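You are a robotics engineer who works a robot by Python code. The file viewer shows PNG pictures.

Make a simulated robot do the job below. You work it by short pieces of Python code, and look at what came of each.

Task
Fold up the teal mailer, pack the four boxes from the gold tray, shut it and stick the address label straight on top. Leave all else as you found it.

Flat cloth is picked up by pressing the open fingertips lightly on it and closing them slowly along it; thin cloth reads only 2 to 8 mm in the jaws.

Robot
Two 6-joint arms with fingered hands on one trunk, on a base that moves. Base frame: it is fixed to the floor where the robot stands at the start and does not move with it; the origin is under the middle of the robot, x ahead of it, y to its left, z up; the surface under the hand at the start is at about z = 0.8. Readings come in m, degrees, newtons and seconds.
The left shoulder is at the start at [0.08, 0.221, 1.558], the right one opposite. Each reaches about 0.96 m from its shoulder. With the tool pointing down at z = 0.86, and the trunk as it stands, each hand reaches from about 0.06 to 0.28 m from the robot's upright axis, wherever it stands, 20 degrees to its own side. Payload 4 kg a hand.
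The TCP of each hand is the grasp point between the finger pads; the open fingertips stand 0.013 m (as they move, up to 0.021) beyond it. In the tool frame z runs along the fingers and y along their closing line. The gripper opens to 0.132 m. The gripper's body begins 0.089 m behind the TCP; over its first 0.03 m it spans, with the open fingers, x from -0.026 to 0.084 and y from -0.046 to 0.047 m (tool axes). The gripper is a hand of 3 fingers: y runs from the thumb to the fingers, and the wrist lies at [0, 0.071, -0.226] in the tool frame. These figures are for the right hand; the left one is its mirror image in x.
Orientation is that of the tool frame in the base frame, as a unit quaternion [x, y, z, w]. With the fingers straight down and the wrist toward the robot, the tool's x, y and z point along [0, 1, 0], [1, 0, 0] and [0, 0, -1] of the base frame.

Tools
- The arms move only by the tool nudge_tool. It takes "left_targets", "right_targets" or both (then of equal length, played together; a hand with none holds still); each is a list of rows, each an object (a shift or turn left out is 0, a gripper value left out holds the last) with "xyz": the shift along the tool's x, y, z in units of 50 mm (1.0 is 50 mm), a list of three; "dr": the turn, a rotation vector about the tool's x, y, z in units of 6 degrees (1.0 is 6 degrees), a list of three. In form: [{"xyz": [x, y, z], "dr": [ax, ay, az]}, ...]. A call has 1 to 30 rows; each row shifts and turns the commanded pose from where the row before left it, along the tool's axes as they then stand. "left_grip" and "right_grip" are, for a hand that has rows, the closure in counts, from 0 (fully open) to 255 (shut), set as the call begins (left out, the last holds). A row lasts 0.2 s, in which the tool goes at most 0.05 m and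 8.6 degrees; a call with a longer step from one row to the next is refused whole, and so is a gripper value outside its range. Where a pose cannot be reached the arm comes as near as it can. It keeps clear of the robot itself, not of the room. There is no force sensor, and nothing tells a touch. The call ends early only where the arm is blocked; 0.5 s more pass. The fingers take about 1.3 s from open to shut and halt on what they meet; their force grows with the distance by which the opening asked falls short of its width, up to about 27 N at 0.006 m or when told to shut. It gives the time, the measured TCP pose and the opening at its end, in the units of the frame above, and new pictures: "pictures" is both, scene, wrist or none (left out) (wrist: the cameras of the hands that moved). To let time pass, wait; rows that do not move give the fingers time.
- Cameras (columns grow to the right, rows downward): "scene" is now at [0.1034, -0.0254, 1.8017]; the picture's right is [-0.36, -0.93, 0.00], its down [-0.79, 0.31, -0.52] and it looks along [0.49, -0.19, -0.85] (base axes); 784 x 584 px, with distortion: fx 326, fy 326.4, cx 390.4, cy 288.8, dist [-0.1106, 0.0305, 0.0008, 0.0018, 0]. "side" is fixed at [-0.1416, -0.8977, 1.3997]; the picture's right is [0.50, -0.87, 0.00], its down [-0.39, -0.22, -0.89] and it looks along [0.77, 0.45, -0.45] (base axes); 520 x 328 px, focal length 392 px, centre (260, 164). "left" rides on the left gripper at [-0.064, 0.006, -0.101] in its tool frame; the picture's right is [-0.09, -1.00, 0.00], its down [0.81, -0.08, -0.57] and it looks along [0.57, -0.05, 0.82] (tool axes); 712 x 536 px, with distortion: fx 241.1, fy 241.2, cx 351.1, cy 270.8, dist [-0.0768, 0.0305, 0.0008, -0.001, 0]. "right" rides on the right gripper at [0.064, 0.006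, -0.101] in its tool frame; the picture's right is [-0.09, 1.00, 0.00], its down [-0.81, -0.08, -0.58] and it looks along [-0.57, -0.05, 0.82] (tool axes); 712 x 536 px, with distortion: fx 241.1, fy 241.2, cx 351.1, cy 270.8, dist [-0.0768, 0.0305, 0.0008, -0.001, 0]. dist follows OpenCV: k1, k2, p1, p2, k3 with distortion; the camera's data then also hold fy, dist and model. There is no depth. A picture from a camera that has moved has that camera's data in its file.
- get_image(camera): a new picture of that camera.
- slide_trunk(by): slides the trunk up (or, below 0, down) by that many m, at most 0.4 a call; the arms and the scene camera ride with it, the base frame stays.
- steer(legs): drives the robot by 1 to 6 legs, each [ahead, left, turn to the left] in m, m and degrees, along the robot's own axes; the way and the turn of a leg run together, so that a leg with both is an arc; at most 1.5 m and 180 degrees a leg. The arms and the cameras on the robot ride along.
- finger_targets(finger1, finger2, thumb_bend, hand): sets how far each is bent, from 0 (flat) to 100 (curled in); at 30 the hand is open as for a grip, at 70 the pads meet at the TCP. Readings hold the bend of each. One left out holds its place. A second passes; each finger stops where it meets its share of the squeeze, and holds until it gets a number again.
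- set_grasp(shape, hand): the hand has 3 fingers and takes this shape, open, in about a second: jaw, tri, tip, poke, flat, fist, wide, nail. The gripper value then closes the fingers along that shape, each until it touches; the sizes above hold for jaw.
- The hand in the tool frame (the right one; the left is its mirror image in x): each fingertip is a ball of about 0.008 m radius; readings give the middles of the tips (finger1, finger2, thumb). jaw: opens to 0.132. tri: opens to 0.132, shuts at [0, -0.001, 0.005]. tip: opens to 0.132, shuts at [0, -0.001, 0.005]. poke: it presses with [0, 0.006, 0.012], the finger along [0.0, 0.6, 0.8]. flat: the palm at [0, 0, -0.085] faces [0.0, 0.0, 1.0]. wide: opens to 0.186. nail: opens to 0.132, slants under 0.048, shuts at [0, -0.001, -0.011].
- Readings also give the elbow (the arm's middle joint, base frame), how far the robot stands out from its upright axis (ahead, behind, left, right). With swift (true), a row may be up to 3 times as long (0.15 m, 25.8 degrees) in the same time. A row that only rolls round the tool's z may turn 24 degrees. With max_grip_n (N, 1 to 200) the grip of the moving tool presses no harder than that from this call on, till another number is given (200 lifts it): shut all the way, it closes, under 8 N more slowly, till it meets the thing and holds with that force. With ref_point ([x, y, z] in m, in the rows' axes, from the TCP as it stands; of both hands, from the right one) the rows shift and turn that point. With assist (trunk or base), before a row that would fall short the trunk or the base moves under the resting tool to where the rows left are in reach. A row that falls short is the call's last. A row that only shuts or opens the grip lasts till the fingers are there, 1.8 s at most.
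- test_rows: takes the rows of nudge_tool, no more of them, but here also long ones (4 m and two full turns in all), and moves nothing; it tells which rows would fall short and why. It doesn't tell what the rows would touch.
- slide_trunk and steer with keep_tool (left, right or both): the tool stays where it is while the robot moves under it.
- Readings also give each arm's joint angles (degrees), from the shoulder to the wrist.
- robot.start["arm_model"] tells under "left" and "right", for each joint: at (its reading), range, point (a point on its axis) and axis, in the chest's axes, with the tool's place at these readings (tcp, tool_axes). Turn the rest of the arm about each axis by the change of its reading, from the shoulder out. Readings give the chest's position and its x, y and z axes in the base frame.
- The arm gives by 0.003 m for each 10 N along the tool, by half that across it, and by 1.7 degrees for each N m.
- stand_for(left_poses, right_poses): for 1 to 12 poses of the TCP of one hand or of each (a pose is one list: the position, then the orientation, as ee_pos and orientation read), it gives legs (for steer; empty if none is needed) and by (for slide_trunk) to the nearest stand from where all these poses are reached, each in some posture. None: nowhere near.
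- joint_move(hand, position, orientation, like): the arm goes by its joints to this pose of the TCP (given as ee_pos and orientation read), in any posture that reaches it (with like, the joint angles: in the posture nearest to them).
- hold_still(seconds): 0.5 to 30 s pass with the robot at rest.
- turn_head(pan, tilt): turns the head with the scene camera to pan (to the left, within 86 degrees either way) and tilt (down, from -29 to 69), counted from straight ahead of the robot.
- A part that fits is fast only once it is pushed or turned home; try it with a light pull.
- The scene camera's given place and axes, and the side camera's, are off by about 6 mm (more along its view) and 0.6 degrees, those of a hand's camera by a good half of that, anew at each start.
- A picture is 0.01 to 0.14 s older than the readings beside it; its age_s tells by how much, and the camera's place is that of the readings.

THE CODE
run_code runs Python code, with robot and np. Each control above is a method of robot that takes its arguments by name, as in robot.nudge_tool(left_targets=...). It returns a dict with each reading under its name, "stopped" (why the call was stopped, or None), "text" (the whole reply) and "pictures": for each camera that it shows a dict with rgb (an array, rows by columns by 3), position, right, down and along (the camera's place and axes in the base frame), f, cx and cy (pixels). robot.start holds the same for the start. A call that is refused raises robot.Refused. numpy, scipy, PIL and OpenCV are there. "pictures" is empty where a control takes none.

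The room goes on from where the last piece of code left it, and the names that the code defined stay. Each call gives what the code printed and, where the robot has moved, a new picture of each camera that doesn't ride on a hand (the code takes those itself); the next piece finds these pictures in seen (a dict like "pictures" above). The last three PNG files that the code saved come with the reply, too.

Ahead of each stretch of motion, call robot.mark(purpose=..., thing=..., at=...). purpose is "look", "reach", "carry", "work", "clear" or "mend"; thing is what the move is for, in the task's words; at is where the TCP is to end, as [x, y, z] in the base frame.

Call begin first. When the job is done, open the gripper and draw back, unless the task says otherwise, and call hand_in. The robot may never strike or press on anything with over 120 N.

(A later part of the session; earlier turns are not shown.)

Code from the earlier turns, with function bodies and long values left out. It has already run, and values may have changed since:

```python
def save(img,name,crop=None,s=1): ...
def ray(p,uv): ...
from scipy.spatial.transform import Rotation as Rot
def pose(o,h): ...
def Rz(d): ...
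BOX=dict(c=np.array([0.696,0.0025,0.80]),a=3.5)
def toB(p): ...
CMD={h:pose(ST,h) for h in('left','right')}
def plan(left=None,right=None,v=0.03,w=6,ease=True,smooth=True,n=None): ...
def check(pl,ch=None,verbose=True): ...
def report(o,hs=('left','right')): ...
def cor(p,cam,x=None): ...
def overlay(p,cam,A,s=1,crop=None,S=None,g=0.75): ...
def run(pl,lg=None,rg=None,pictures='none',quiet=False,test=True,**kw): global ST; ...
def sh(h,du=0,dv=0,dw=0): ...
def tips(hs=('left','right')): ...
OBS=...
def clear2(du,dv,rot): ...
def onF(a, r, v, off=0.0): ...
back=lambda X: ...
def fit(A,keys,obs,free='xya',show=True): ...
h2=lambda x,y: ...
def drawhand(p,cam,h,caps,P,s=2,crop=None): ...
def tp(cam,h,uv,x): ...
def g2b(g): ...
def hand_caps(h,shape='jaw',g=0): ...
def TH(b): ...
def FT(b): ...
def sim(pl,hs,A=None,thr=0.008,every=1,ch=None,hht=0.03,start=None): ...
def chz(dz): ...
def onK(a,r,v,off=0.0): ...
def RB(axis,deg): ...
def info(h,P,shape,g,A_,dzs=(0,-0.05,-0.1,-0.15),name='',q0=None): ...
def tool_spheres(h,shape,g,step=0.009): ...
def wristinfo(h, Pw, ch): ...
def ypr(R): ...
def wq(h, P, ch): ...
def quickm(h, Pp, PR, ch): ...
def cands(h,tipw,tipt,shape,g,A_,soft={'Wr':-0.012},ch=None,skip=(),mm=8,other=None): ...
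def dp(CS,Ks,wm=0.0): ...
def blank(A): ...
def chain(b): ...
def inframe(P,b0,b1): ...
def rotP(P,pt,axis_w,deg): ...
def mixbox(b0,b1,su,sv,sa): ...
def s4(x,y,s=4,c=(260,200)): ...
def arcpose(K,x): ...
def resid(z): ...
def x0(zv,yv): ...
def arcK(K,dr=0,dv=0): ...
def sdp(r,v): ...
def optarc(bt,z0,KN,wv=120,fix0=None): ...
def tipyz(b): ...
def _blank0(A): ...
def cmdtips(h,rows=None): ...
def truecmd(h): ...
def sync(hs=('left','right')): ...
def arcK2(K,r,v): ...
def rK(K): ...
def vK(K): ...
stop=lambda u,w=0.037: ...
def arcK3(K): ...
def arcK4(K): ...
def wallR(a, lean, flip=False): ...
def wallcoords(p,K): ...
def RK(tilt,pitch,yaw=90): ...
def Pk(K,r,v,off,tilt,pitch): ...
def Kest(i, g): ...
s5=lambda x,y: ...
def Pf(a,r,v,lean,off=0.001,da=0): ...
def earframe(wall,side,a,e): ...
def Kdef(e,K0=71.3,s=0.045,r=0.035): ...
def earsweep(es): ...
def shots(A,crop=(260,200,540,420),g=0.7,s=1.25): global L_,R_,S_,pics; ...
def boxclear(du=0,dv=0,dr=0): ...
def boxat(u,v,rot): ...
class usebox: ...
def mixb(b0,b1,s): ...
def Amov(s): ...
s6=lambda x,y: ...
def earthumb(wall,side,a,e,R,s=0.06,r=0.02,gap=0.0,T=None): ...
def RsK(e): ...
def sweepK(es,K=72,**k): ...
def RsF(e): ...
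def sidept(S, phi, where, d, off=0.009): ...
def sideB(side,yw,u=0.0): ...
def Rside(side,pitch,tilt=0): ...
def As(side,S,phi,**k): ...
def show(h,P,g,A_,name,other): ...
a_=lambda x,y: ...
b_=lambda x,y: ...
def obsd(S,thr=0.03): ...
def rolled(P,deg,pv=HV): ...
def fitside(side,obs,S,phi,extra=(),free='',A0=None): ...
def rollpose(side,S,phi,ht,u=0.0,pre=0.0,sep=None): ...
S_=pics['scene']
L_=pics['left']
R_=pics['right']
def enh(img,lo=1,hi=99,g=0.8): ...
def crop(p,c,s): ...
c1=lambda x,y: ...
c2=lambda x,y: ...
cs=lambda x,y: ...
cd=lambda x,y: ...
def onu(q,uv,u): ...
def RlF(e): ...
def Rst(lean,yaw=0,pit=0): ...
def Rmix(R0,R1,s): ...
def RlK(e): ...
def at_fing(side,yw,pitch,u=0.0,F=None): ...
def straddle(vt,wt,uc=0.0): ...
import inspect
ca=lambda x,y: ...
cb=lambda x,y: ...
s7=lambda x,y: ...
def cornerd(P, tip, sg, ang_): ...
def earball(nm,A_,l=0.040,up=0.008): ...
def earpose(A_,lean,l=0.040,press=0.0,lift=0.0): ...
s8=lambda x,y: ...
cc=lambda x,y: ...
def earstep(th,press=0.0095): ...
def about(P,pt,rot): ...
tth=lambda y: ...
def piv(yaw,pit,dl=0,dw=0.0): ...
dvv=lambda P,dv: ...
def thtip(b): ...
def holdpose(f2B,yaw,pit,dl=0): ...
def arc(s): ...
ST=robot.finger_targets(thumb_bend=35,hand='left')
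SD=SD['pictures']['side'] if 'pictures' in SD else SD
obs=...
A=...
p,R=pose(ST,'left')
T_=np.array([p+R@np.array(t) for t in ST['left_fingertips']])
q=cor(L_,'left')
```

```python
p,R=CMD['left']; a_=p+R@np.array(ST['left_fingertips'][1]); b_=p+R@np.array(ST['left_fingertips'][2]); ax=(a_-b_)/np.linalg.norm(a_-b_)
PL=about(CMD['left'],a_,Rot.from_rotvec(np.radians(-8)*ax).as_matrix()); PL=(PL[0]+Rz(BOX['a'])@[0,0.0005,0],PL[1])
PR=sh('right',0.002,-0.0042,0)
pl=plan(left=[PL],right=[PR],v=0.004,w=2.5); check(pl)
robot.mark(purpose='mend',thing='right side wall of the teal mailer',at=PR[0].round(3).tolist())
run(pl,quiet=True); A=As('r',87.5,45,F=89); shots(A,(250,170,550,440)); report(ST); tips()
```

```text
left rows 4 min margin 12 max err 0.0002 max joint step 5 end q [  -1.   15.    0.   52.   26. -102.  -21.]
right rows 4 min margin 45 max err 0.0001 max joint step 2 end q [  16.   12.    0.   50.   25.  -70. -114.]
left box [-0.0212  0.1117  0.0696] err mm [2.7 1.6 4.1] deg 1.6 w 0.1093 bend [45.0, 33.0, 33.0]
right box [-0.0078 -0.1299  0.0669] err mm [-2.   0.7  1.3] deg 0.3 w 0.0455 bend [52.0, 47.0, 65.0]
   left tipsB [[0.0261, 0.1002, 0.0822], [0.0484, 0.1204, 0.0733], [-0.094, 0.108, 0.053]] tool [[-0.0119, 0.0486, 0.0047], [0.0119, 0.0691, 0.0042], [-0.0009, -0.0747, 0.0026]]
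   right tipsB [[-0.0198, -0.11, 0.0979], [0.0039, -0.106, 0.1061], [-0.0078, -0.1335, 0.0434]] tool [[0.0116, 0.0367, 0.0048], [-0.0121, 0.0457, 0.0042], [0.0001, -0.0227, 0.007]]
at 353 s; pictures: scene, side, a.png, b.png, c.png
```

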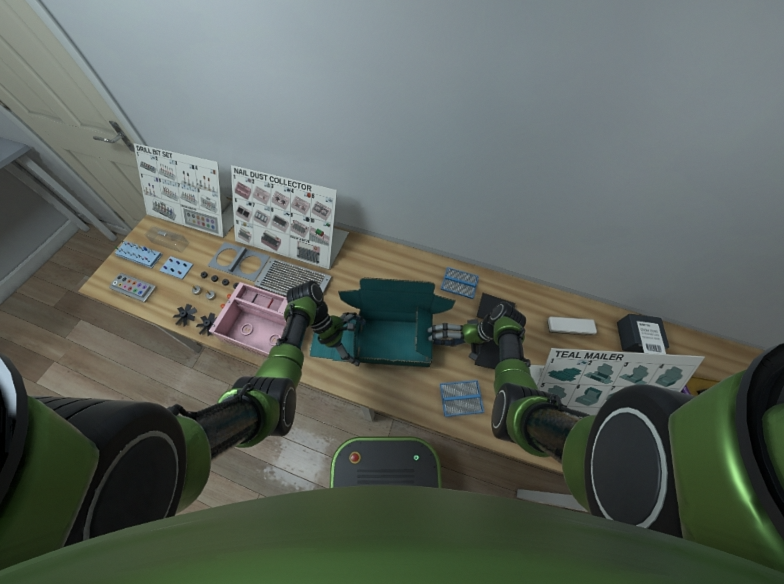

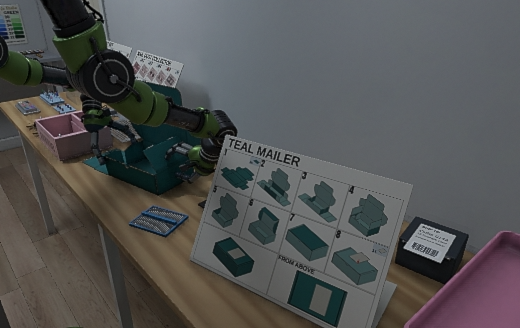

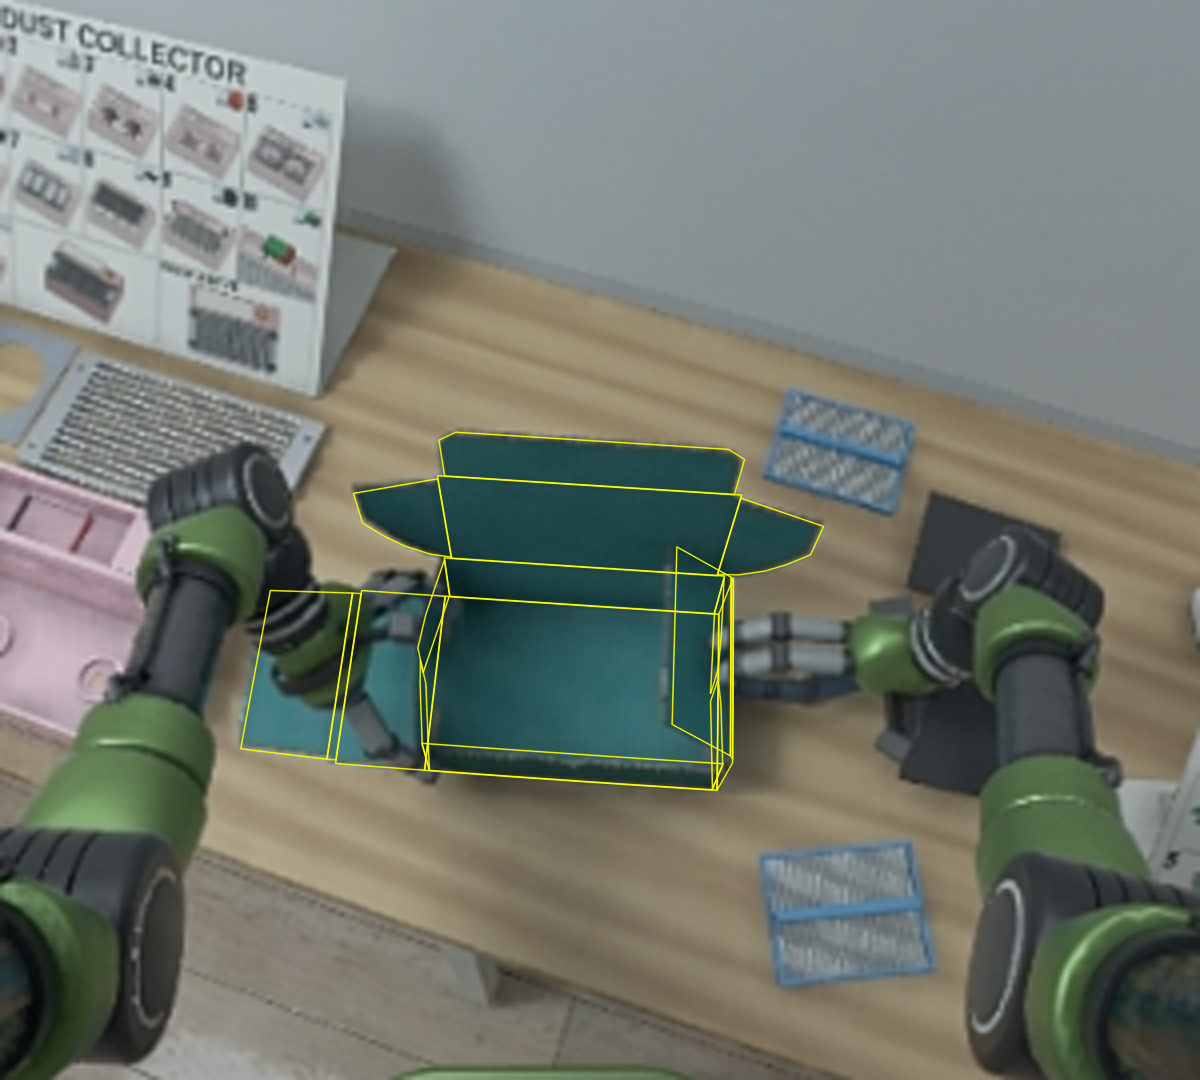

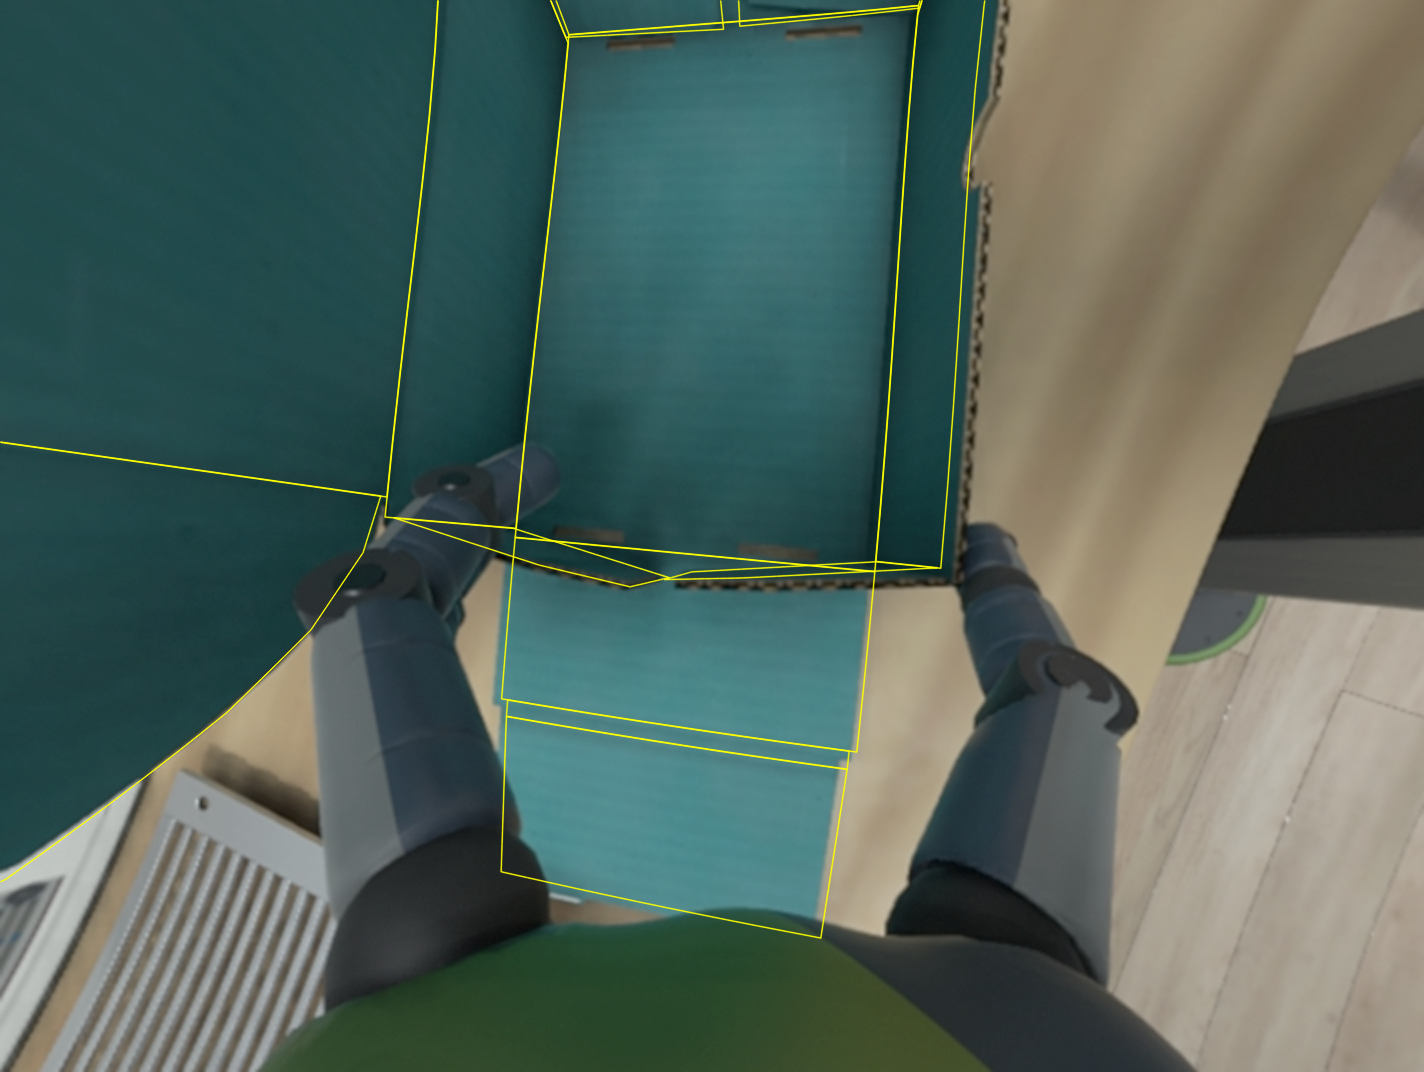

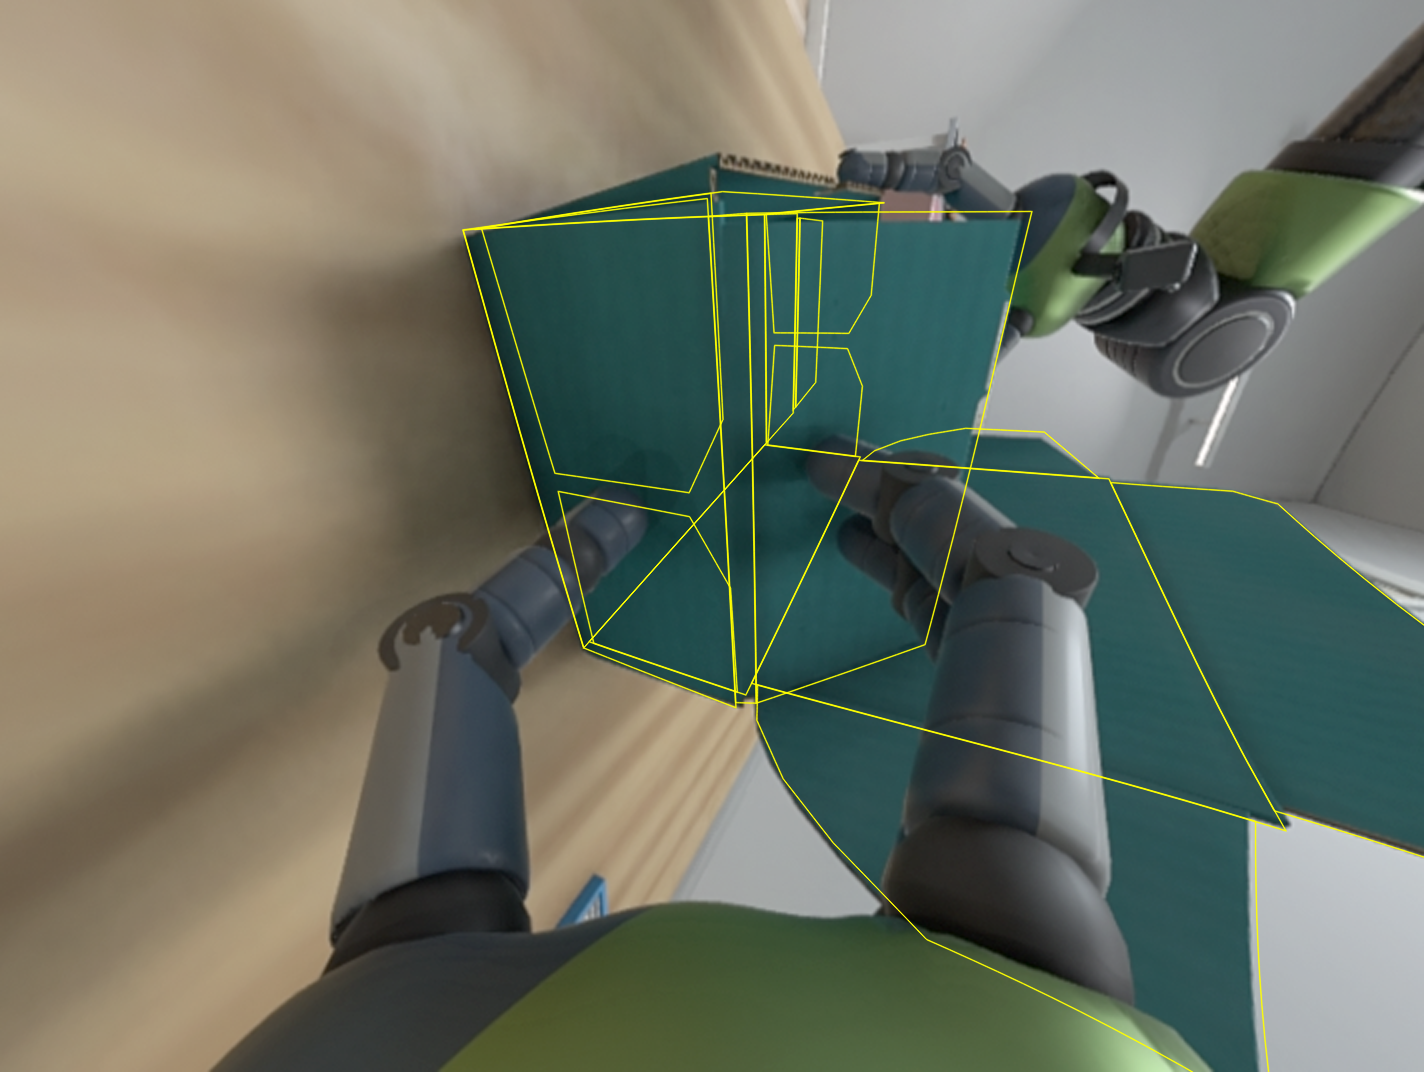

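```python
robot.mark(purpose='work',thing='front wall of the teal mailer',at=CMD['left'][0].round(3).tolist())
ST=robot.finger_targets(thumb_bend=41,hand='left'); shots(A,(250,170,550,440)); report(ST); tips()
```

```text
left box [-0.022   0.1112  0.065 ] err mm [ 1.9  1.2 -0.5] deg 0.3 w 0.0917 bend [45.0, 41.0, 41.0]
right box [-0.0055 -0.129   0.0649] err mm [ 0.3  1.7 -0.7] deg 0.4 w 0.0455 bend [52.0, 47.0, 65.0]
   left tipsB [[0.0256, 0.0998, 0.0763], [0.0352, 0.1183, 0.0621], [-0.0774, 0.1083, 0.0516]] tool [[-0.0119, 0.0486, 0.0047], [0.0121, 0.056, 0.0069], [0.0006, -0.0569, 0.004]]
   right tipsB [[-0.0175, -0.1091, 0.0959], [0.0055, -0.1049, 0.1031], [-0.0056, -0.1325, 0.0414]] tool [[0.0116, 0.0367, 0.0048], [-0.0115, 0.0448, 0.0049], [0.0001, -0.0227, 0.007]]
at 354 s; pictures: scene, side, a.png, b.png, c.png
```

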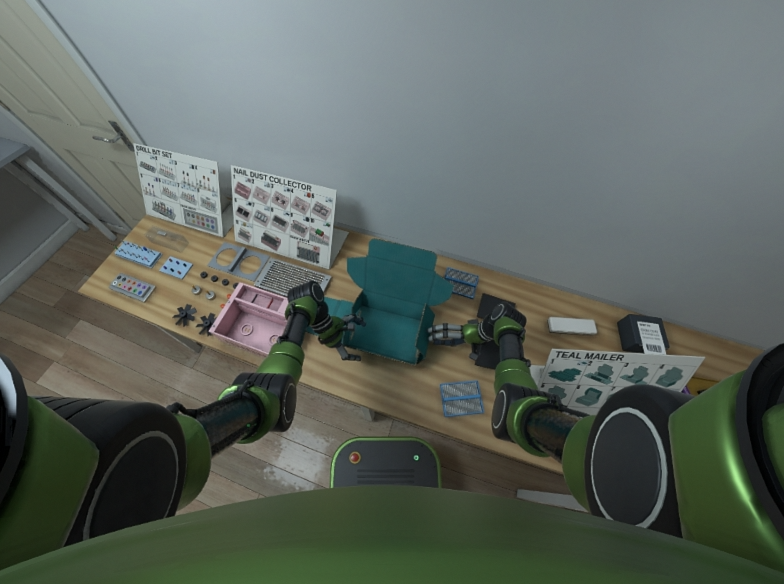

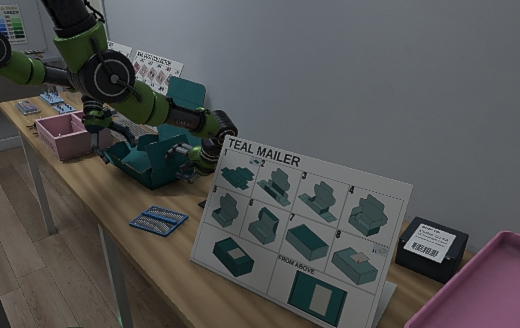

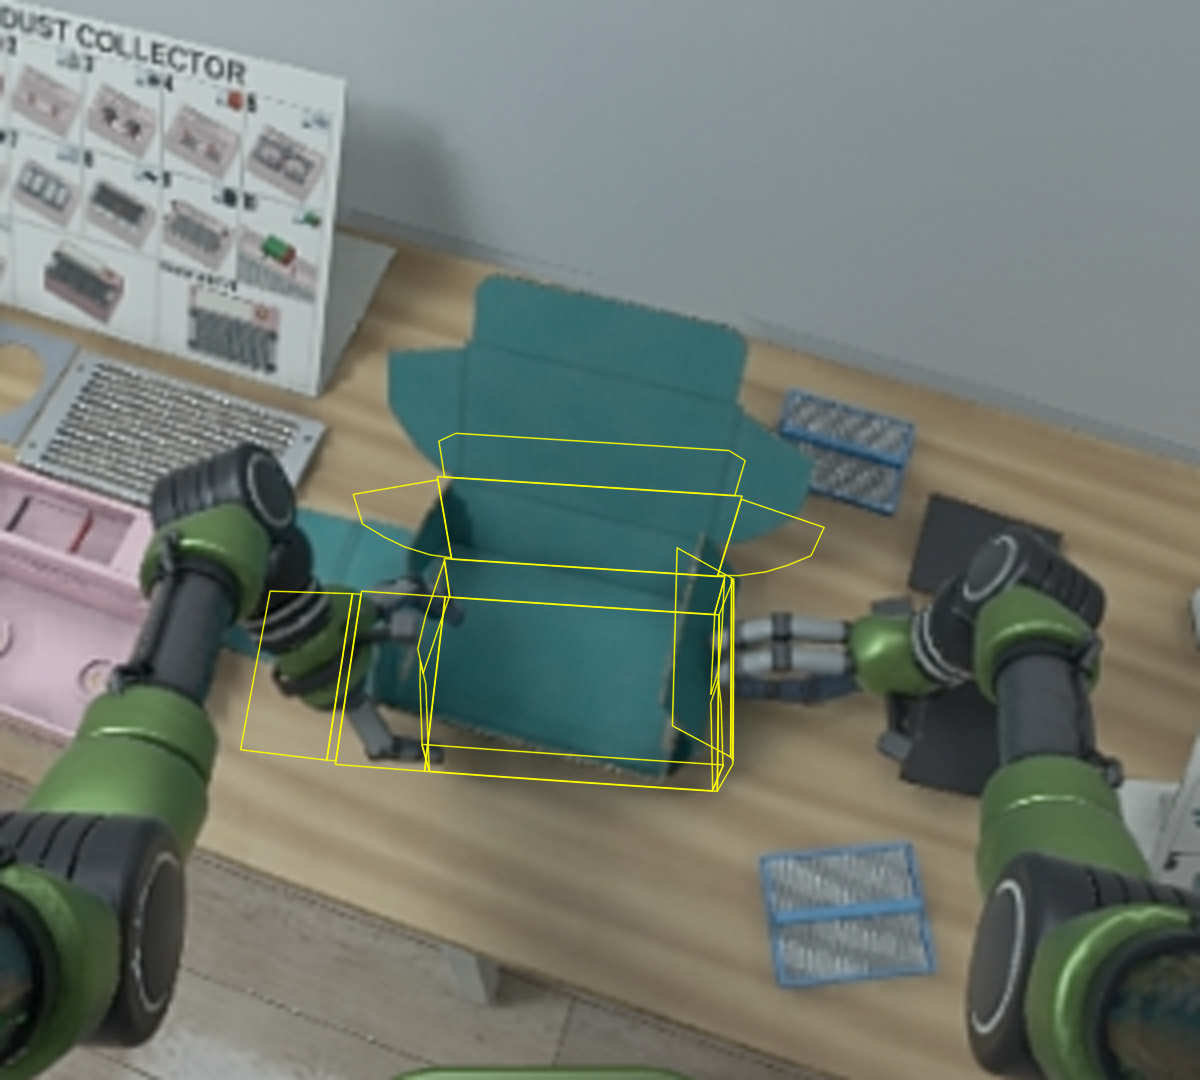

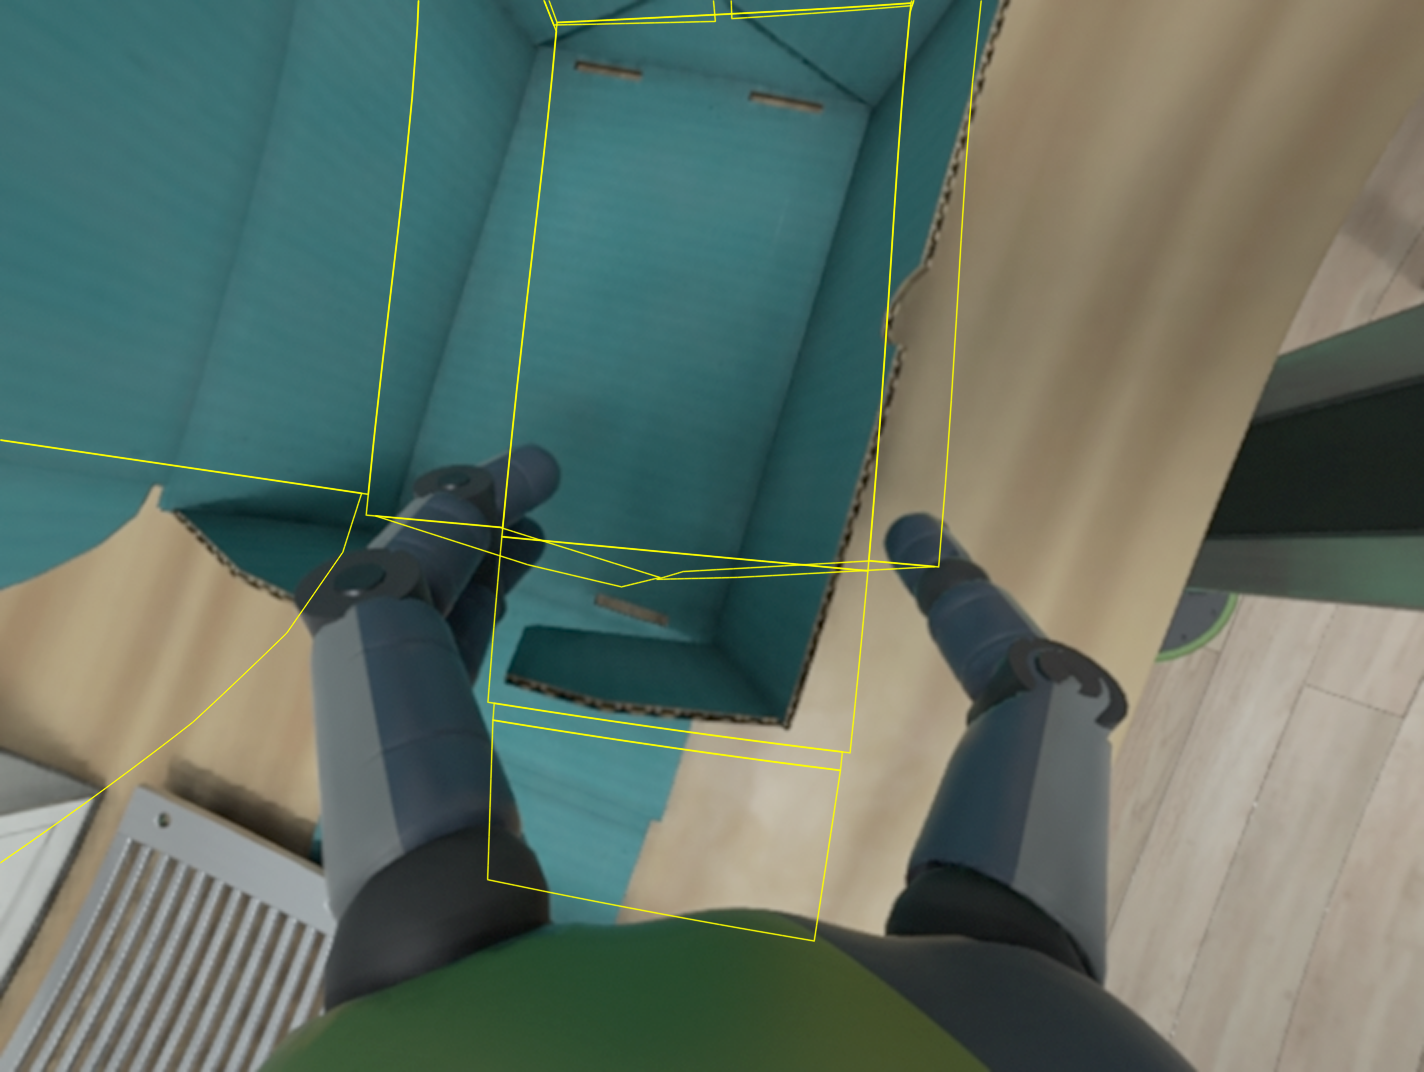

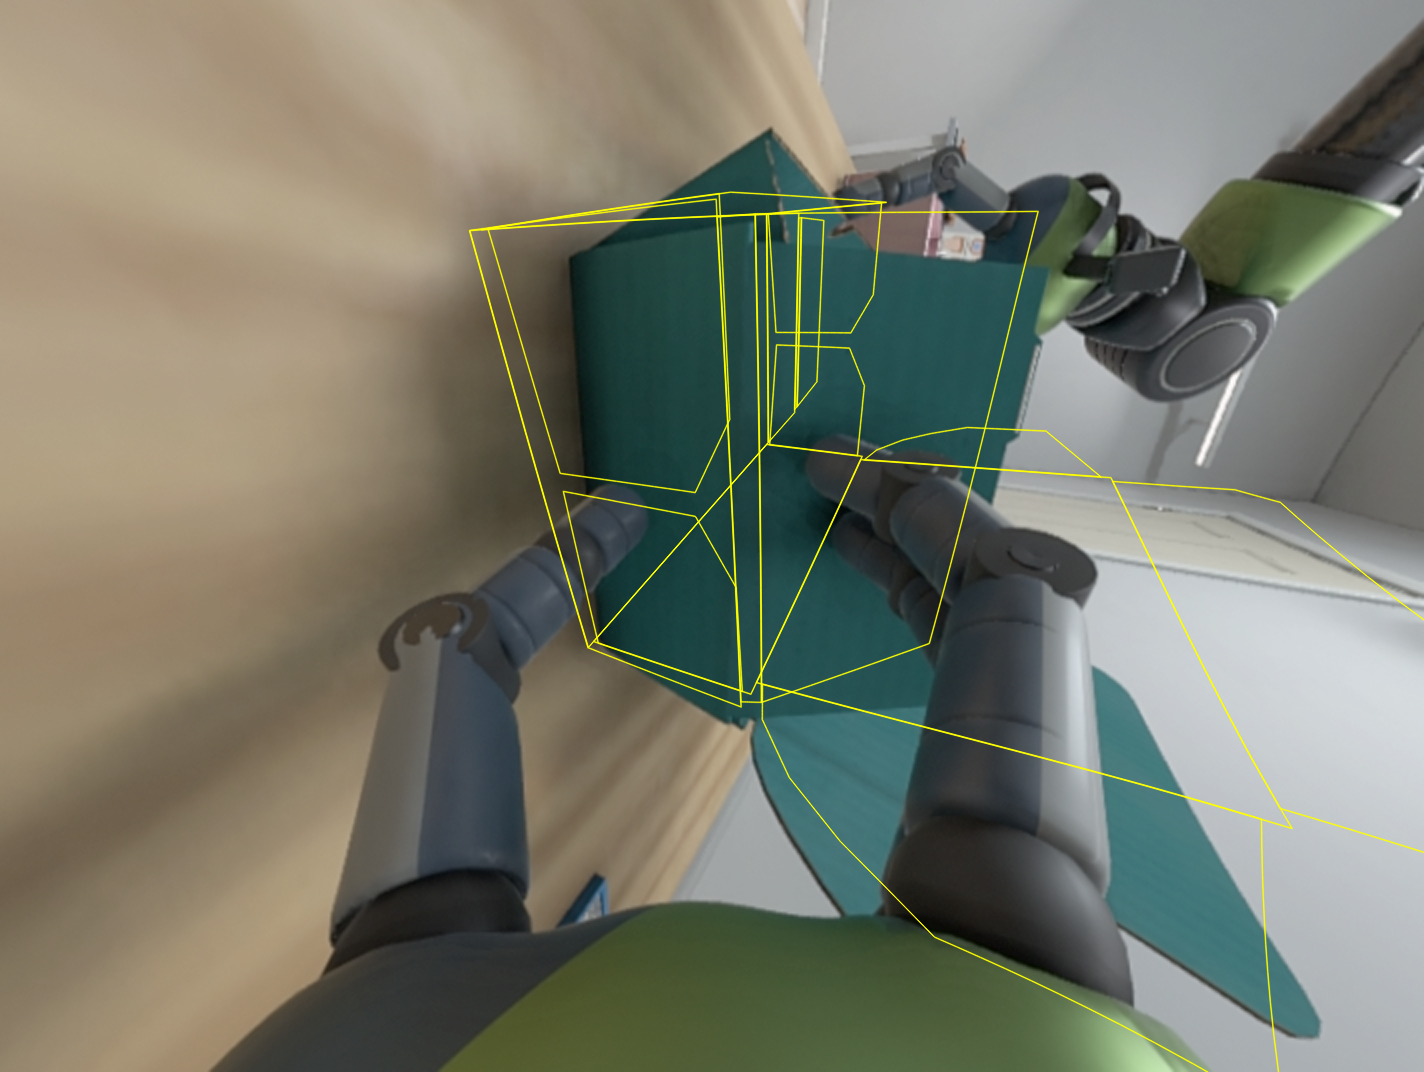

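```python
BOX['a']-=10; BOX['c']=BOX['c']+np.array([0.022,0.015,0])
obs=[('left',L_,('Sl',1),h2(661,821)),('left',L_,('Sl',0,1),h2(690,730)),('left',L_,('F',2),h2(788,722)),('left',L_,('F',1,2),h2(990,40)),('left',L_,('eFl',2),h2(507,680)),('left',L_,('eFl',1),h2(527,626)),
 ('left',L_,('F',0,3),h2(790,380)),('left',L_,('K',0,3),h2(465,260)),('left',L_,('base',0),h2(872,106)),('left',L_,('base',1),h2(538,45)),('left',L_,('K',1,2),h2(240,220)),('left',L_,('K',2),h2(163,508)),
 ('right',R_,('Sr',0,3),h2(571,270)),('right',R_,('Sr',0,3),h2(597,630)),('right',R_,('F',1),h2(771,132)),('scene',S_,('T',2,3),s8(600,294)),('scene',S_,('Wl',5),s8(388,353))]
A=fit(dict(A,K=70,F=72,eFl=83,eKl=80),['F','K','eFl','L'],obs,'xya'); report(ST); tips()
A=fitside('r',[('right',R_,('Sr',1),h2(756,219)),('right',R_,('Sr',1,2),h2(737,715)),('right',R_,('Ir',1),h2(1047,268)),('right',R_,('Ir',1,2),h2(998,480))],80,40)
save(overlay(S_,'scene',A,4,(250,170,550,440)),'a.png'); save(overlay(L_,'left',A,2,g=0.7),'b.png'); save(overlay(R_,'right',A,2,g=0.7),'c.png')
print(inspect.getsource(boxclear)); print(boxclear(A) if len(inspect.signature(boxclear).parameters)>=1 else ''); print(OBS, BOX)
```

```text
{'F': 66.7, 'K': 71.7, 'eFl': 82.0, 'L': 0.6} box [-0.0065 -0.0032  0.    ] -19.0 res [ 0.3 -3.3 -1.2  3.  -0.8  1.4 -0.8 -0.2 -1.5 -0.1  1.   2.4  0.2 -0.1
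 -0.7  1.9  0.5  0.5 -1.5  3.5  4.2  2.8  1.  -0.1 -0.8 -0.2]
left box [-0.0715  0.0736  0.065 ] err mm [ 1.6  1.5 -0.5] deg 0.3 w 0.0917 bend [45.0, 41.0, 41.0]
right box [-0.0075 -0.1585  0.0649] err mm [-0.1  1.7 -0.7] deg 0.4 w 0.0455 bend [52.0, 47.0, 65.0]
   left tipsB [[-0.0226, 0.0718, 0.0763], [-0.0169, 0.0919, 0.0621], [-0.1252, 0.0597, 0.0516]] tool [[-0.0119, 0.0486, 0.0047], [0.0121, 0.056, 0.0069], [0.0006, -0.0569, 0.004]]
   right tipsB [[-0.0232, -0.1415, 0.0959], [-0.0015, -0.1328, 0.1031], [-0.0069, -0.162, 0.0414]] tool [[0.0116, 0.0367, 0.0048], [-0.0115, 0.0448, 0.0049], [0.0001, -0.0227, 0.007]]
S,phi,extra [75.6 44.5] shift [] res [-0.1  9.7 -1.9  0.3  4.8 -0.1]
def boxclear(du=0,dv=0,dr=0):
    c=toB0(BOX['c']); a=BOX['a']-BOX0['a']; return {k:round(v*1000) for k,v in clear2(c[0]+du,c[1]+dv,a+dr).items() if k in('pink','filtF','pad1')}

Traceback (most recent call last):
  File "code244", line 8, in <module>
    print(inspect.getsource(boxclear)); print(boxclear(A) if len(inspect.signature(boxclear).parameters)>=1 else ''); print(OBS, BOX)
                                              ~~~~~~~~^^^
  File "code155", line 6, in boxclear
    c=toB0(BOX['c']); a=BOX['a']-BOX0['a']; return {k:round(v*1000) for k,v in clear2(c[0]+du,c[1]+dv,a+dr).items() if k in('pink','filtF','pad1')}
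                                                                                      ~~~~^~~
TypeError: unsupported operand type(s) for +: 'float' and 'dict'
at 354 s; pictures: a.png, b.png, c.png
```

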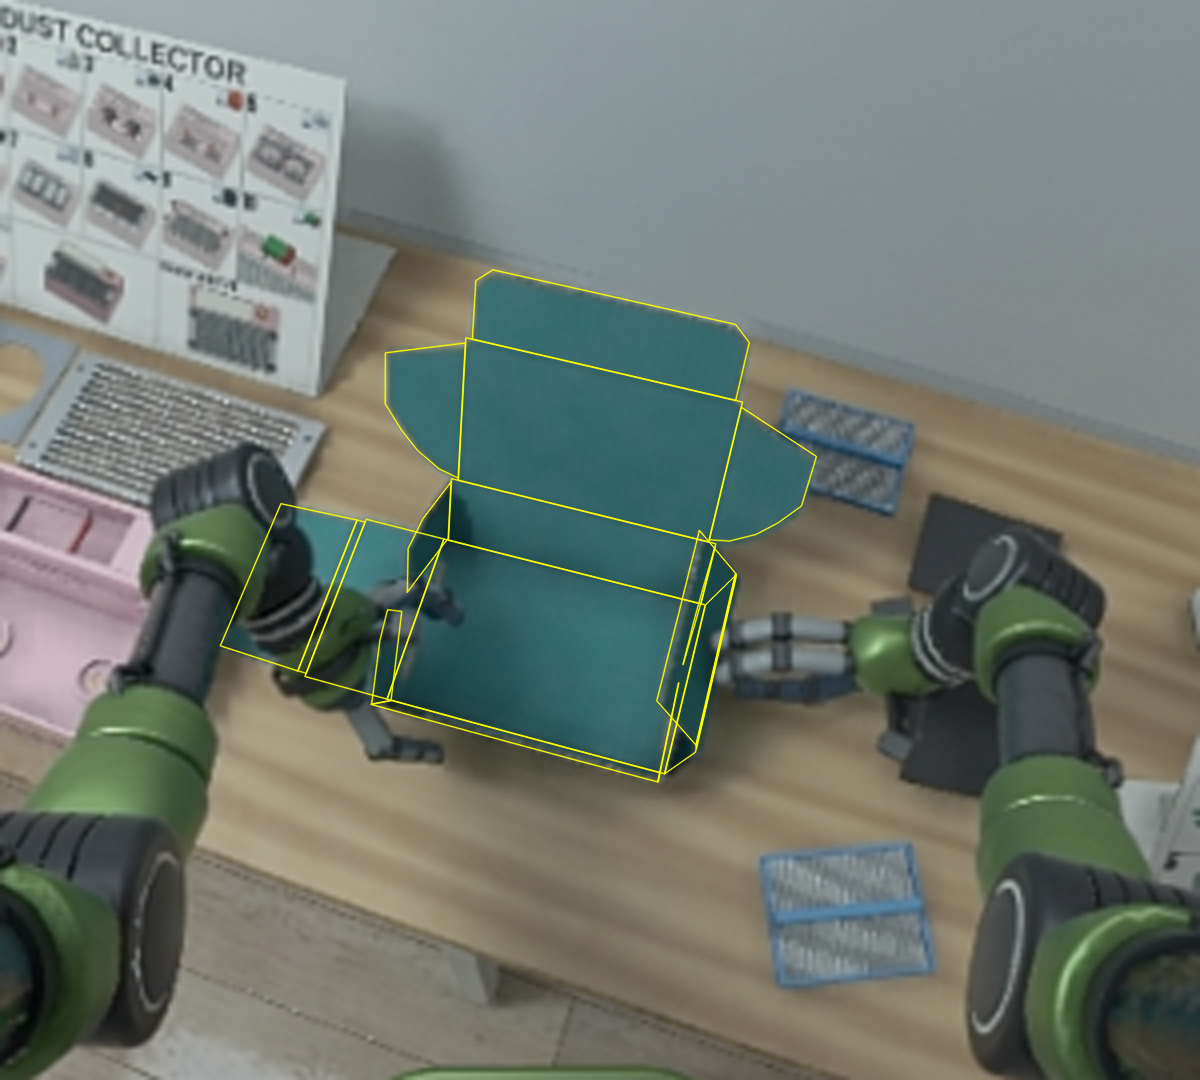

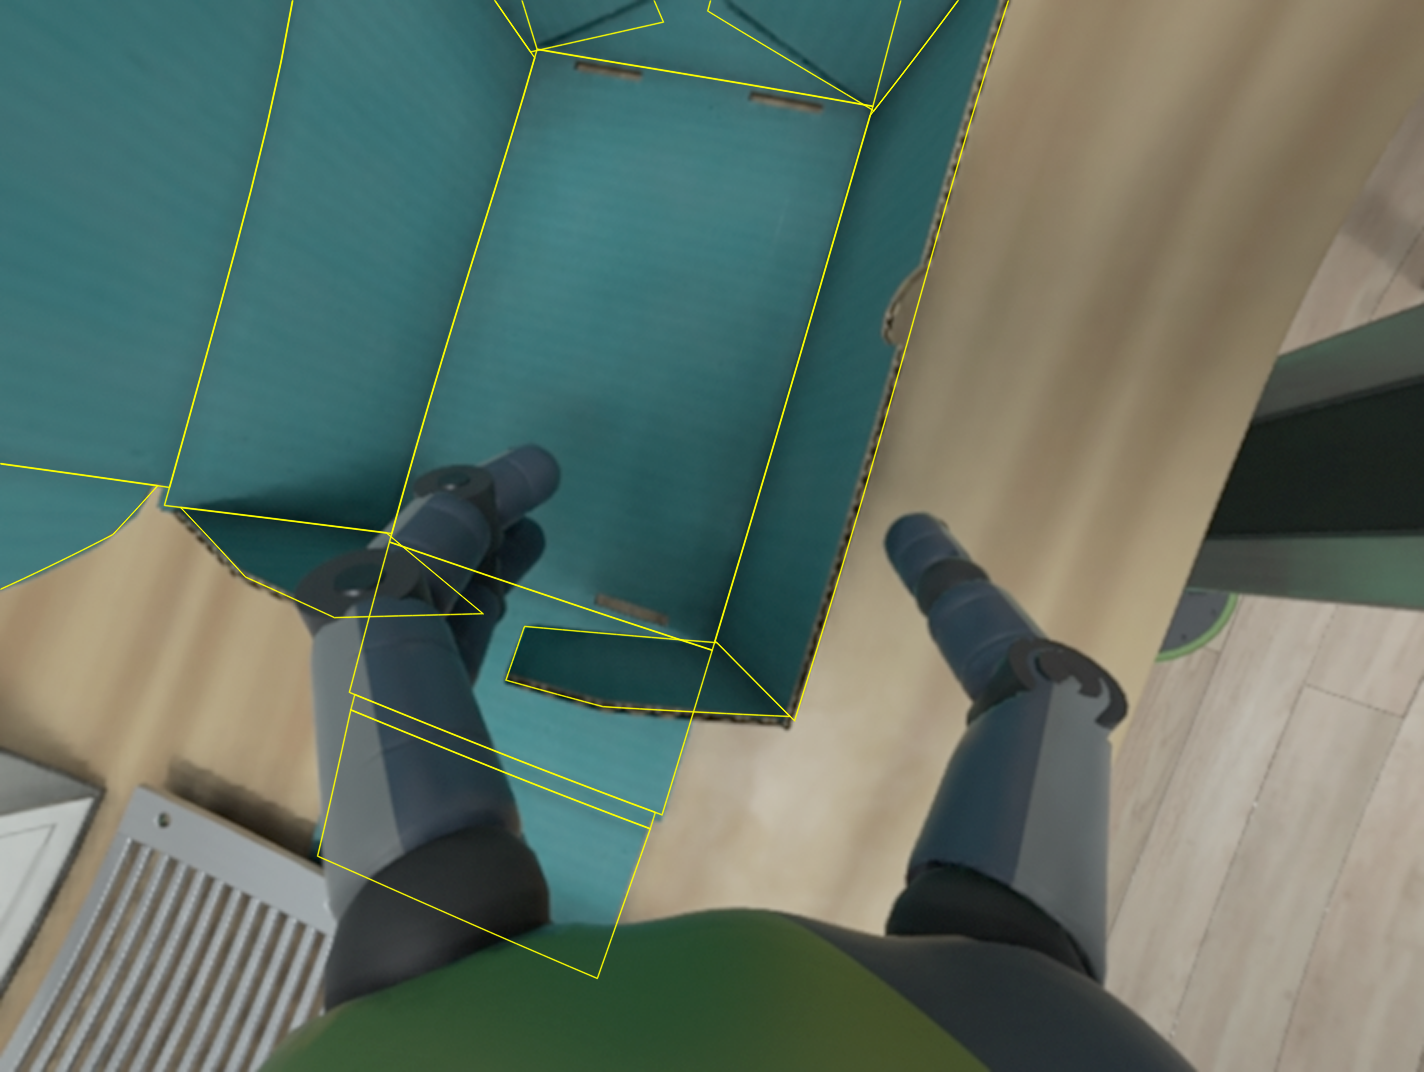

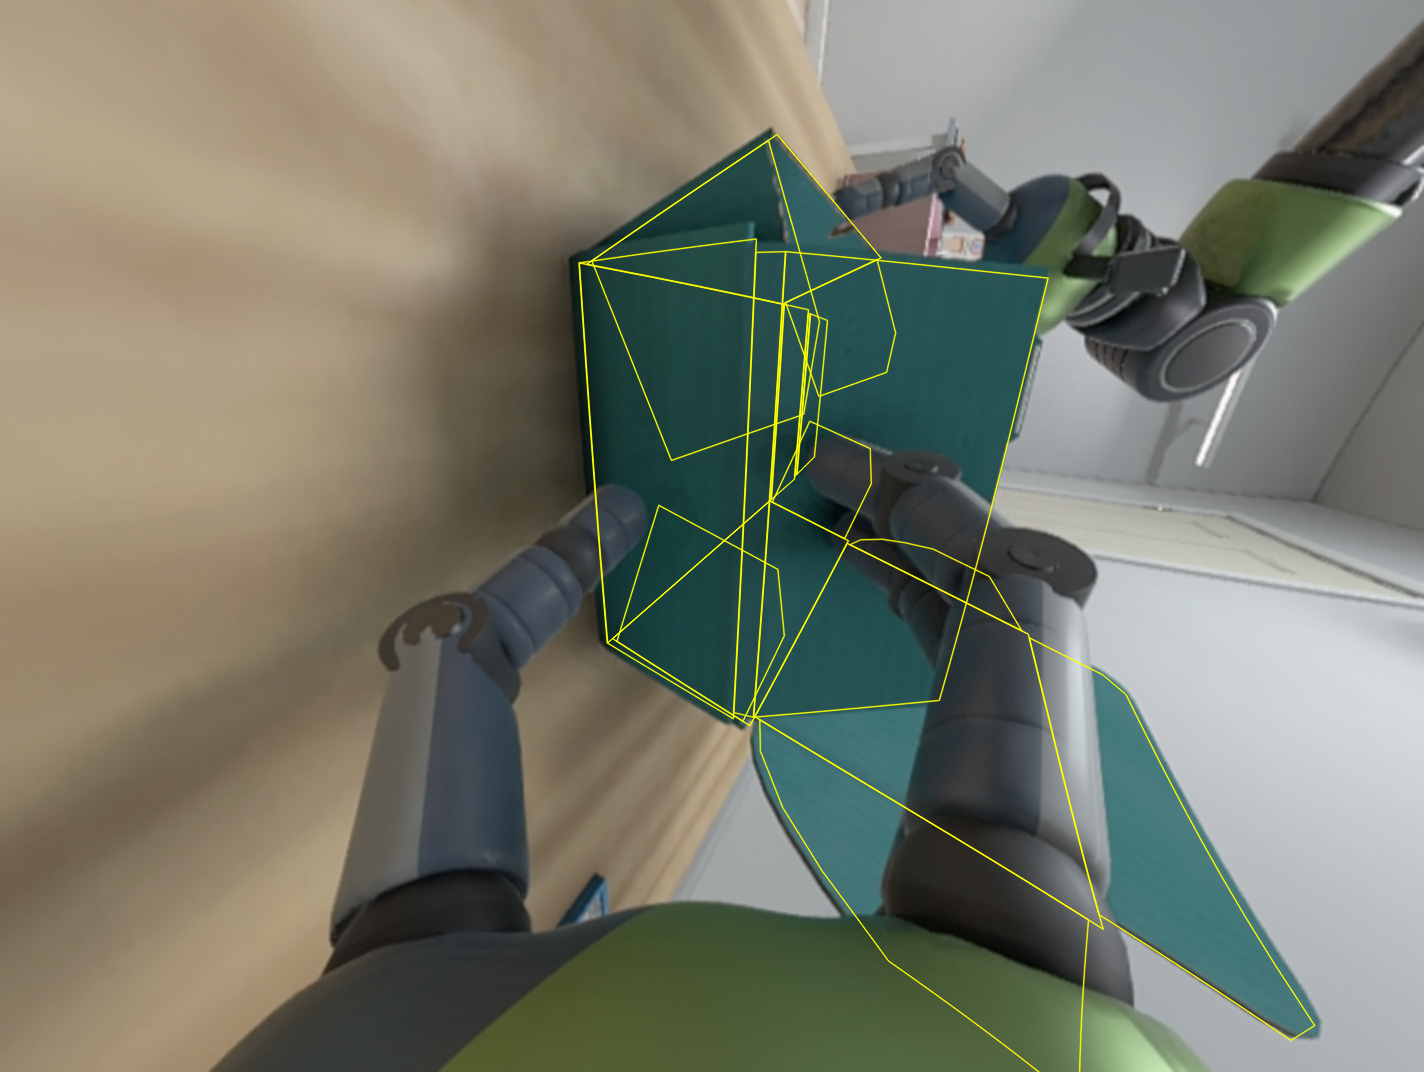

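```python
print(boxclear()); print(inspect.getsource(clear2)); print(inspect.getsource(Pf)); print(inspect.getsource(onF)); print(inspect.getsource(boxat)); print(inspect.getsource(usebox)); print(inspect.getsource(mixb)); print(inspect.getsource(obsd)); print(OBS.keys())
for c in((-0.046,-0.022,-7.5),(-0.055,-0.03,-6),(-0.06,-0.035,-5)): print(c,{k:round(v*1000) for k,v in clear2(*c).items()})
```

```text
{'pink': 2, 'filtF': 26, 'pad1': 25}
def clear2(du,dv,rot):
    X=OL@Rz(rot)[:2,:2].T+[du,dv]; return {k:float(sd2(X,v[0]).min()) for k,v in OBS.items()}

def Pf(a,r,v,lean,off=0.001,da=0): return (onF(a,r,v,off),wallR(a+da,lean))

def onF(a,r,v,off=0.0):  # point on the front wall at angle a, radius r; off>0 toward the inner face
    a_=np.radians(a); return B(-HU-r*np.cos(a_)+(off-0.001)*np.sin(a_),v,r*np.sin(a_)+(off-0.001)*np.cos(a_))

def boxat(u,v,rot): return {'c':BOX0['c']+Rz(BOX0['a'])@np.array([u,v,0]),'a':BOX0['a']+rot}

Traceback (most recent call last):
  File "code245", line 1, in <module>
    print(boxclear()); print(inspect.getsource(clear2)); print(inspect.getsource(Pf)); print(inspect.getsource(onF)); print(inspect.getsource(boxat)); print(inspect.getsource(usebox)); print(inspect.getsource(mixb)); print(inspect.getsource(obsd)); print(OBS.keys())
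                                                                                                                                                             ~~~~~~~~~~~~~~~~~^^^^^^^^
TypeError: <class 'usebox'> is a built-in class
at 354 s; pictures: none, as the robot has not moved
```

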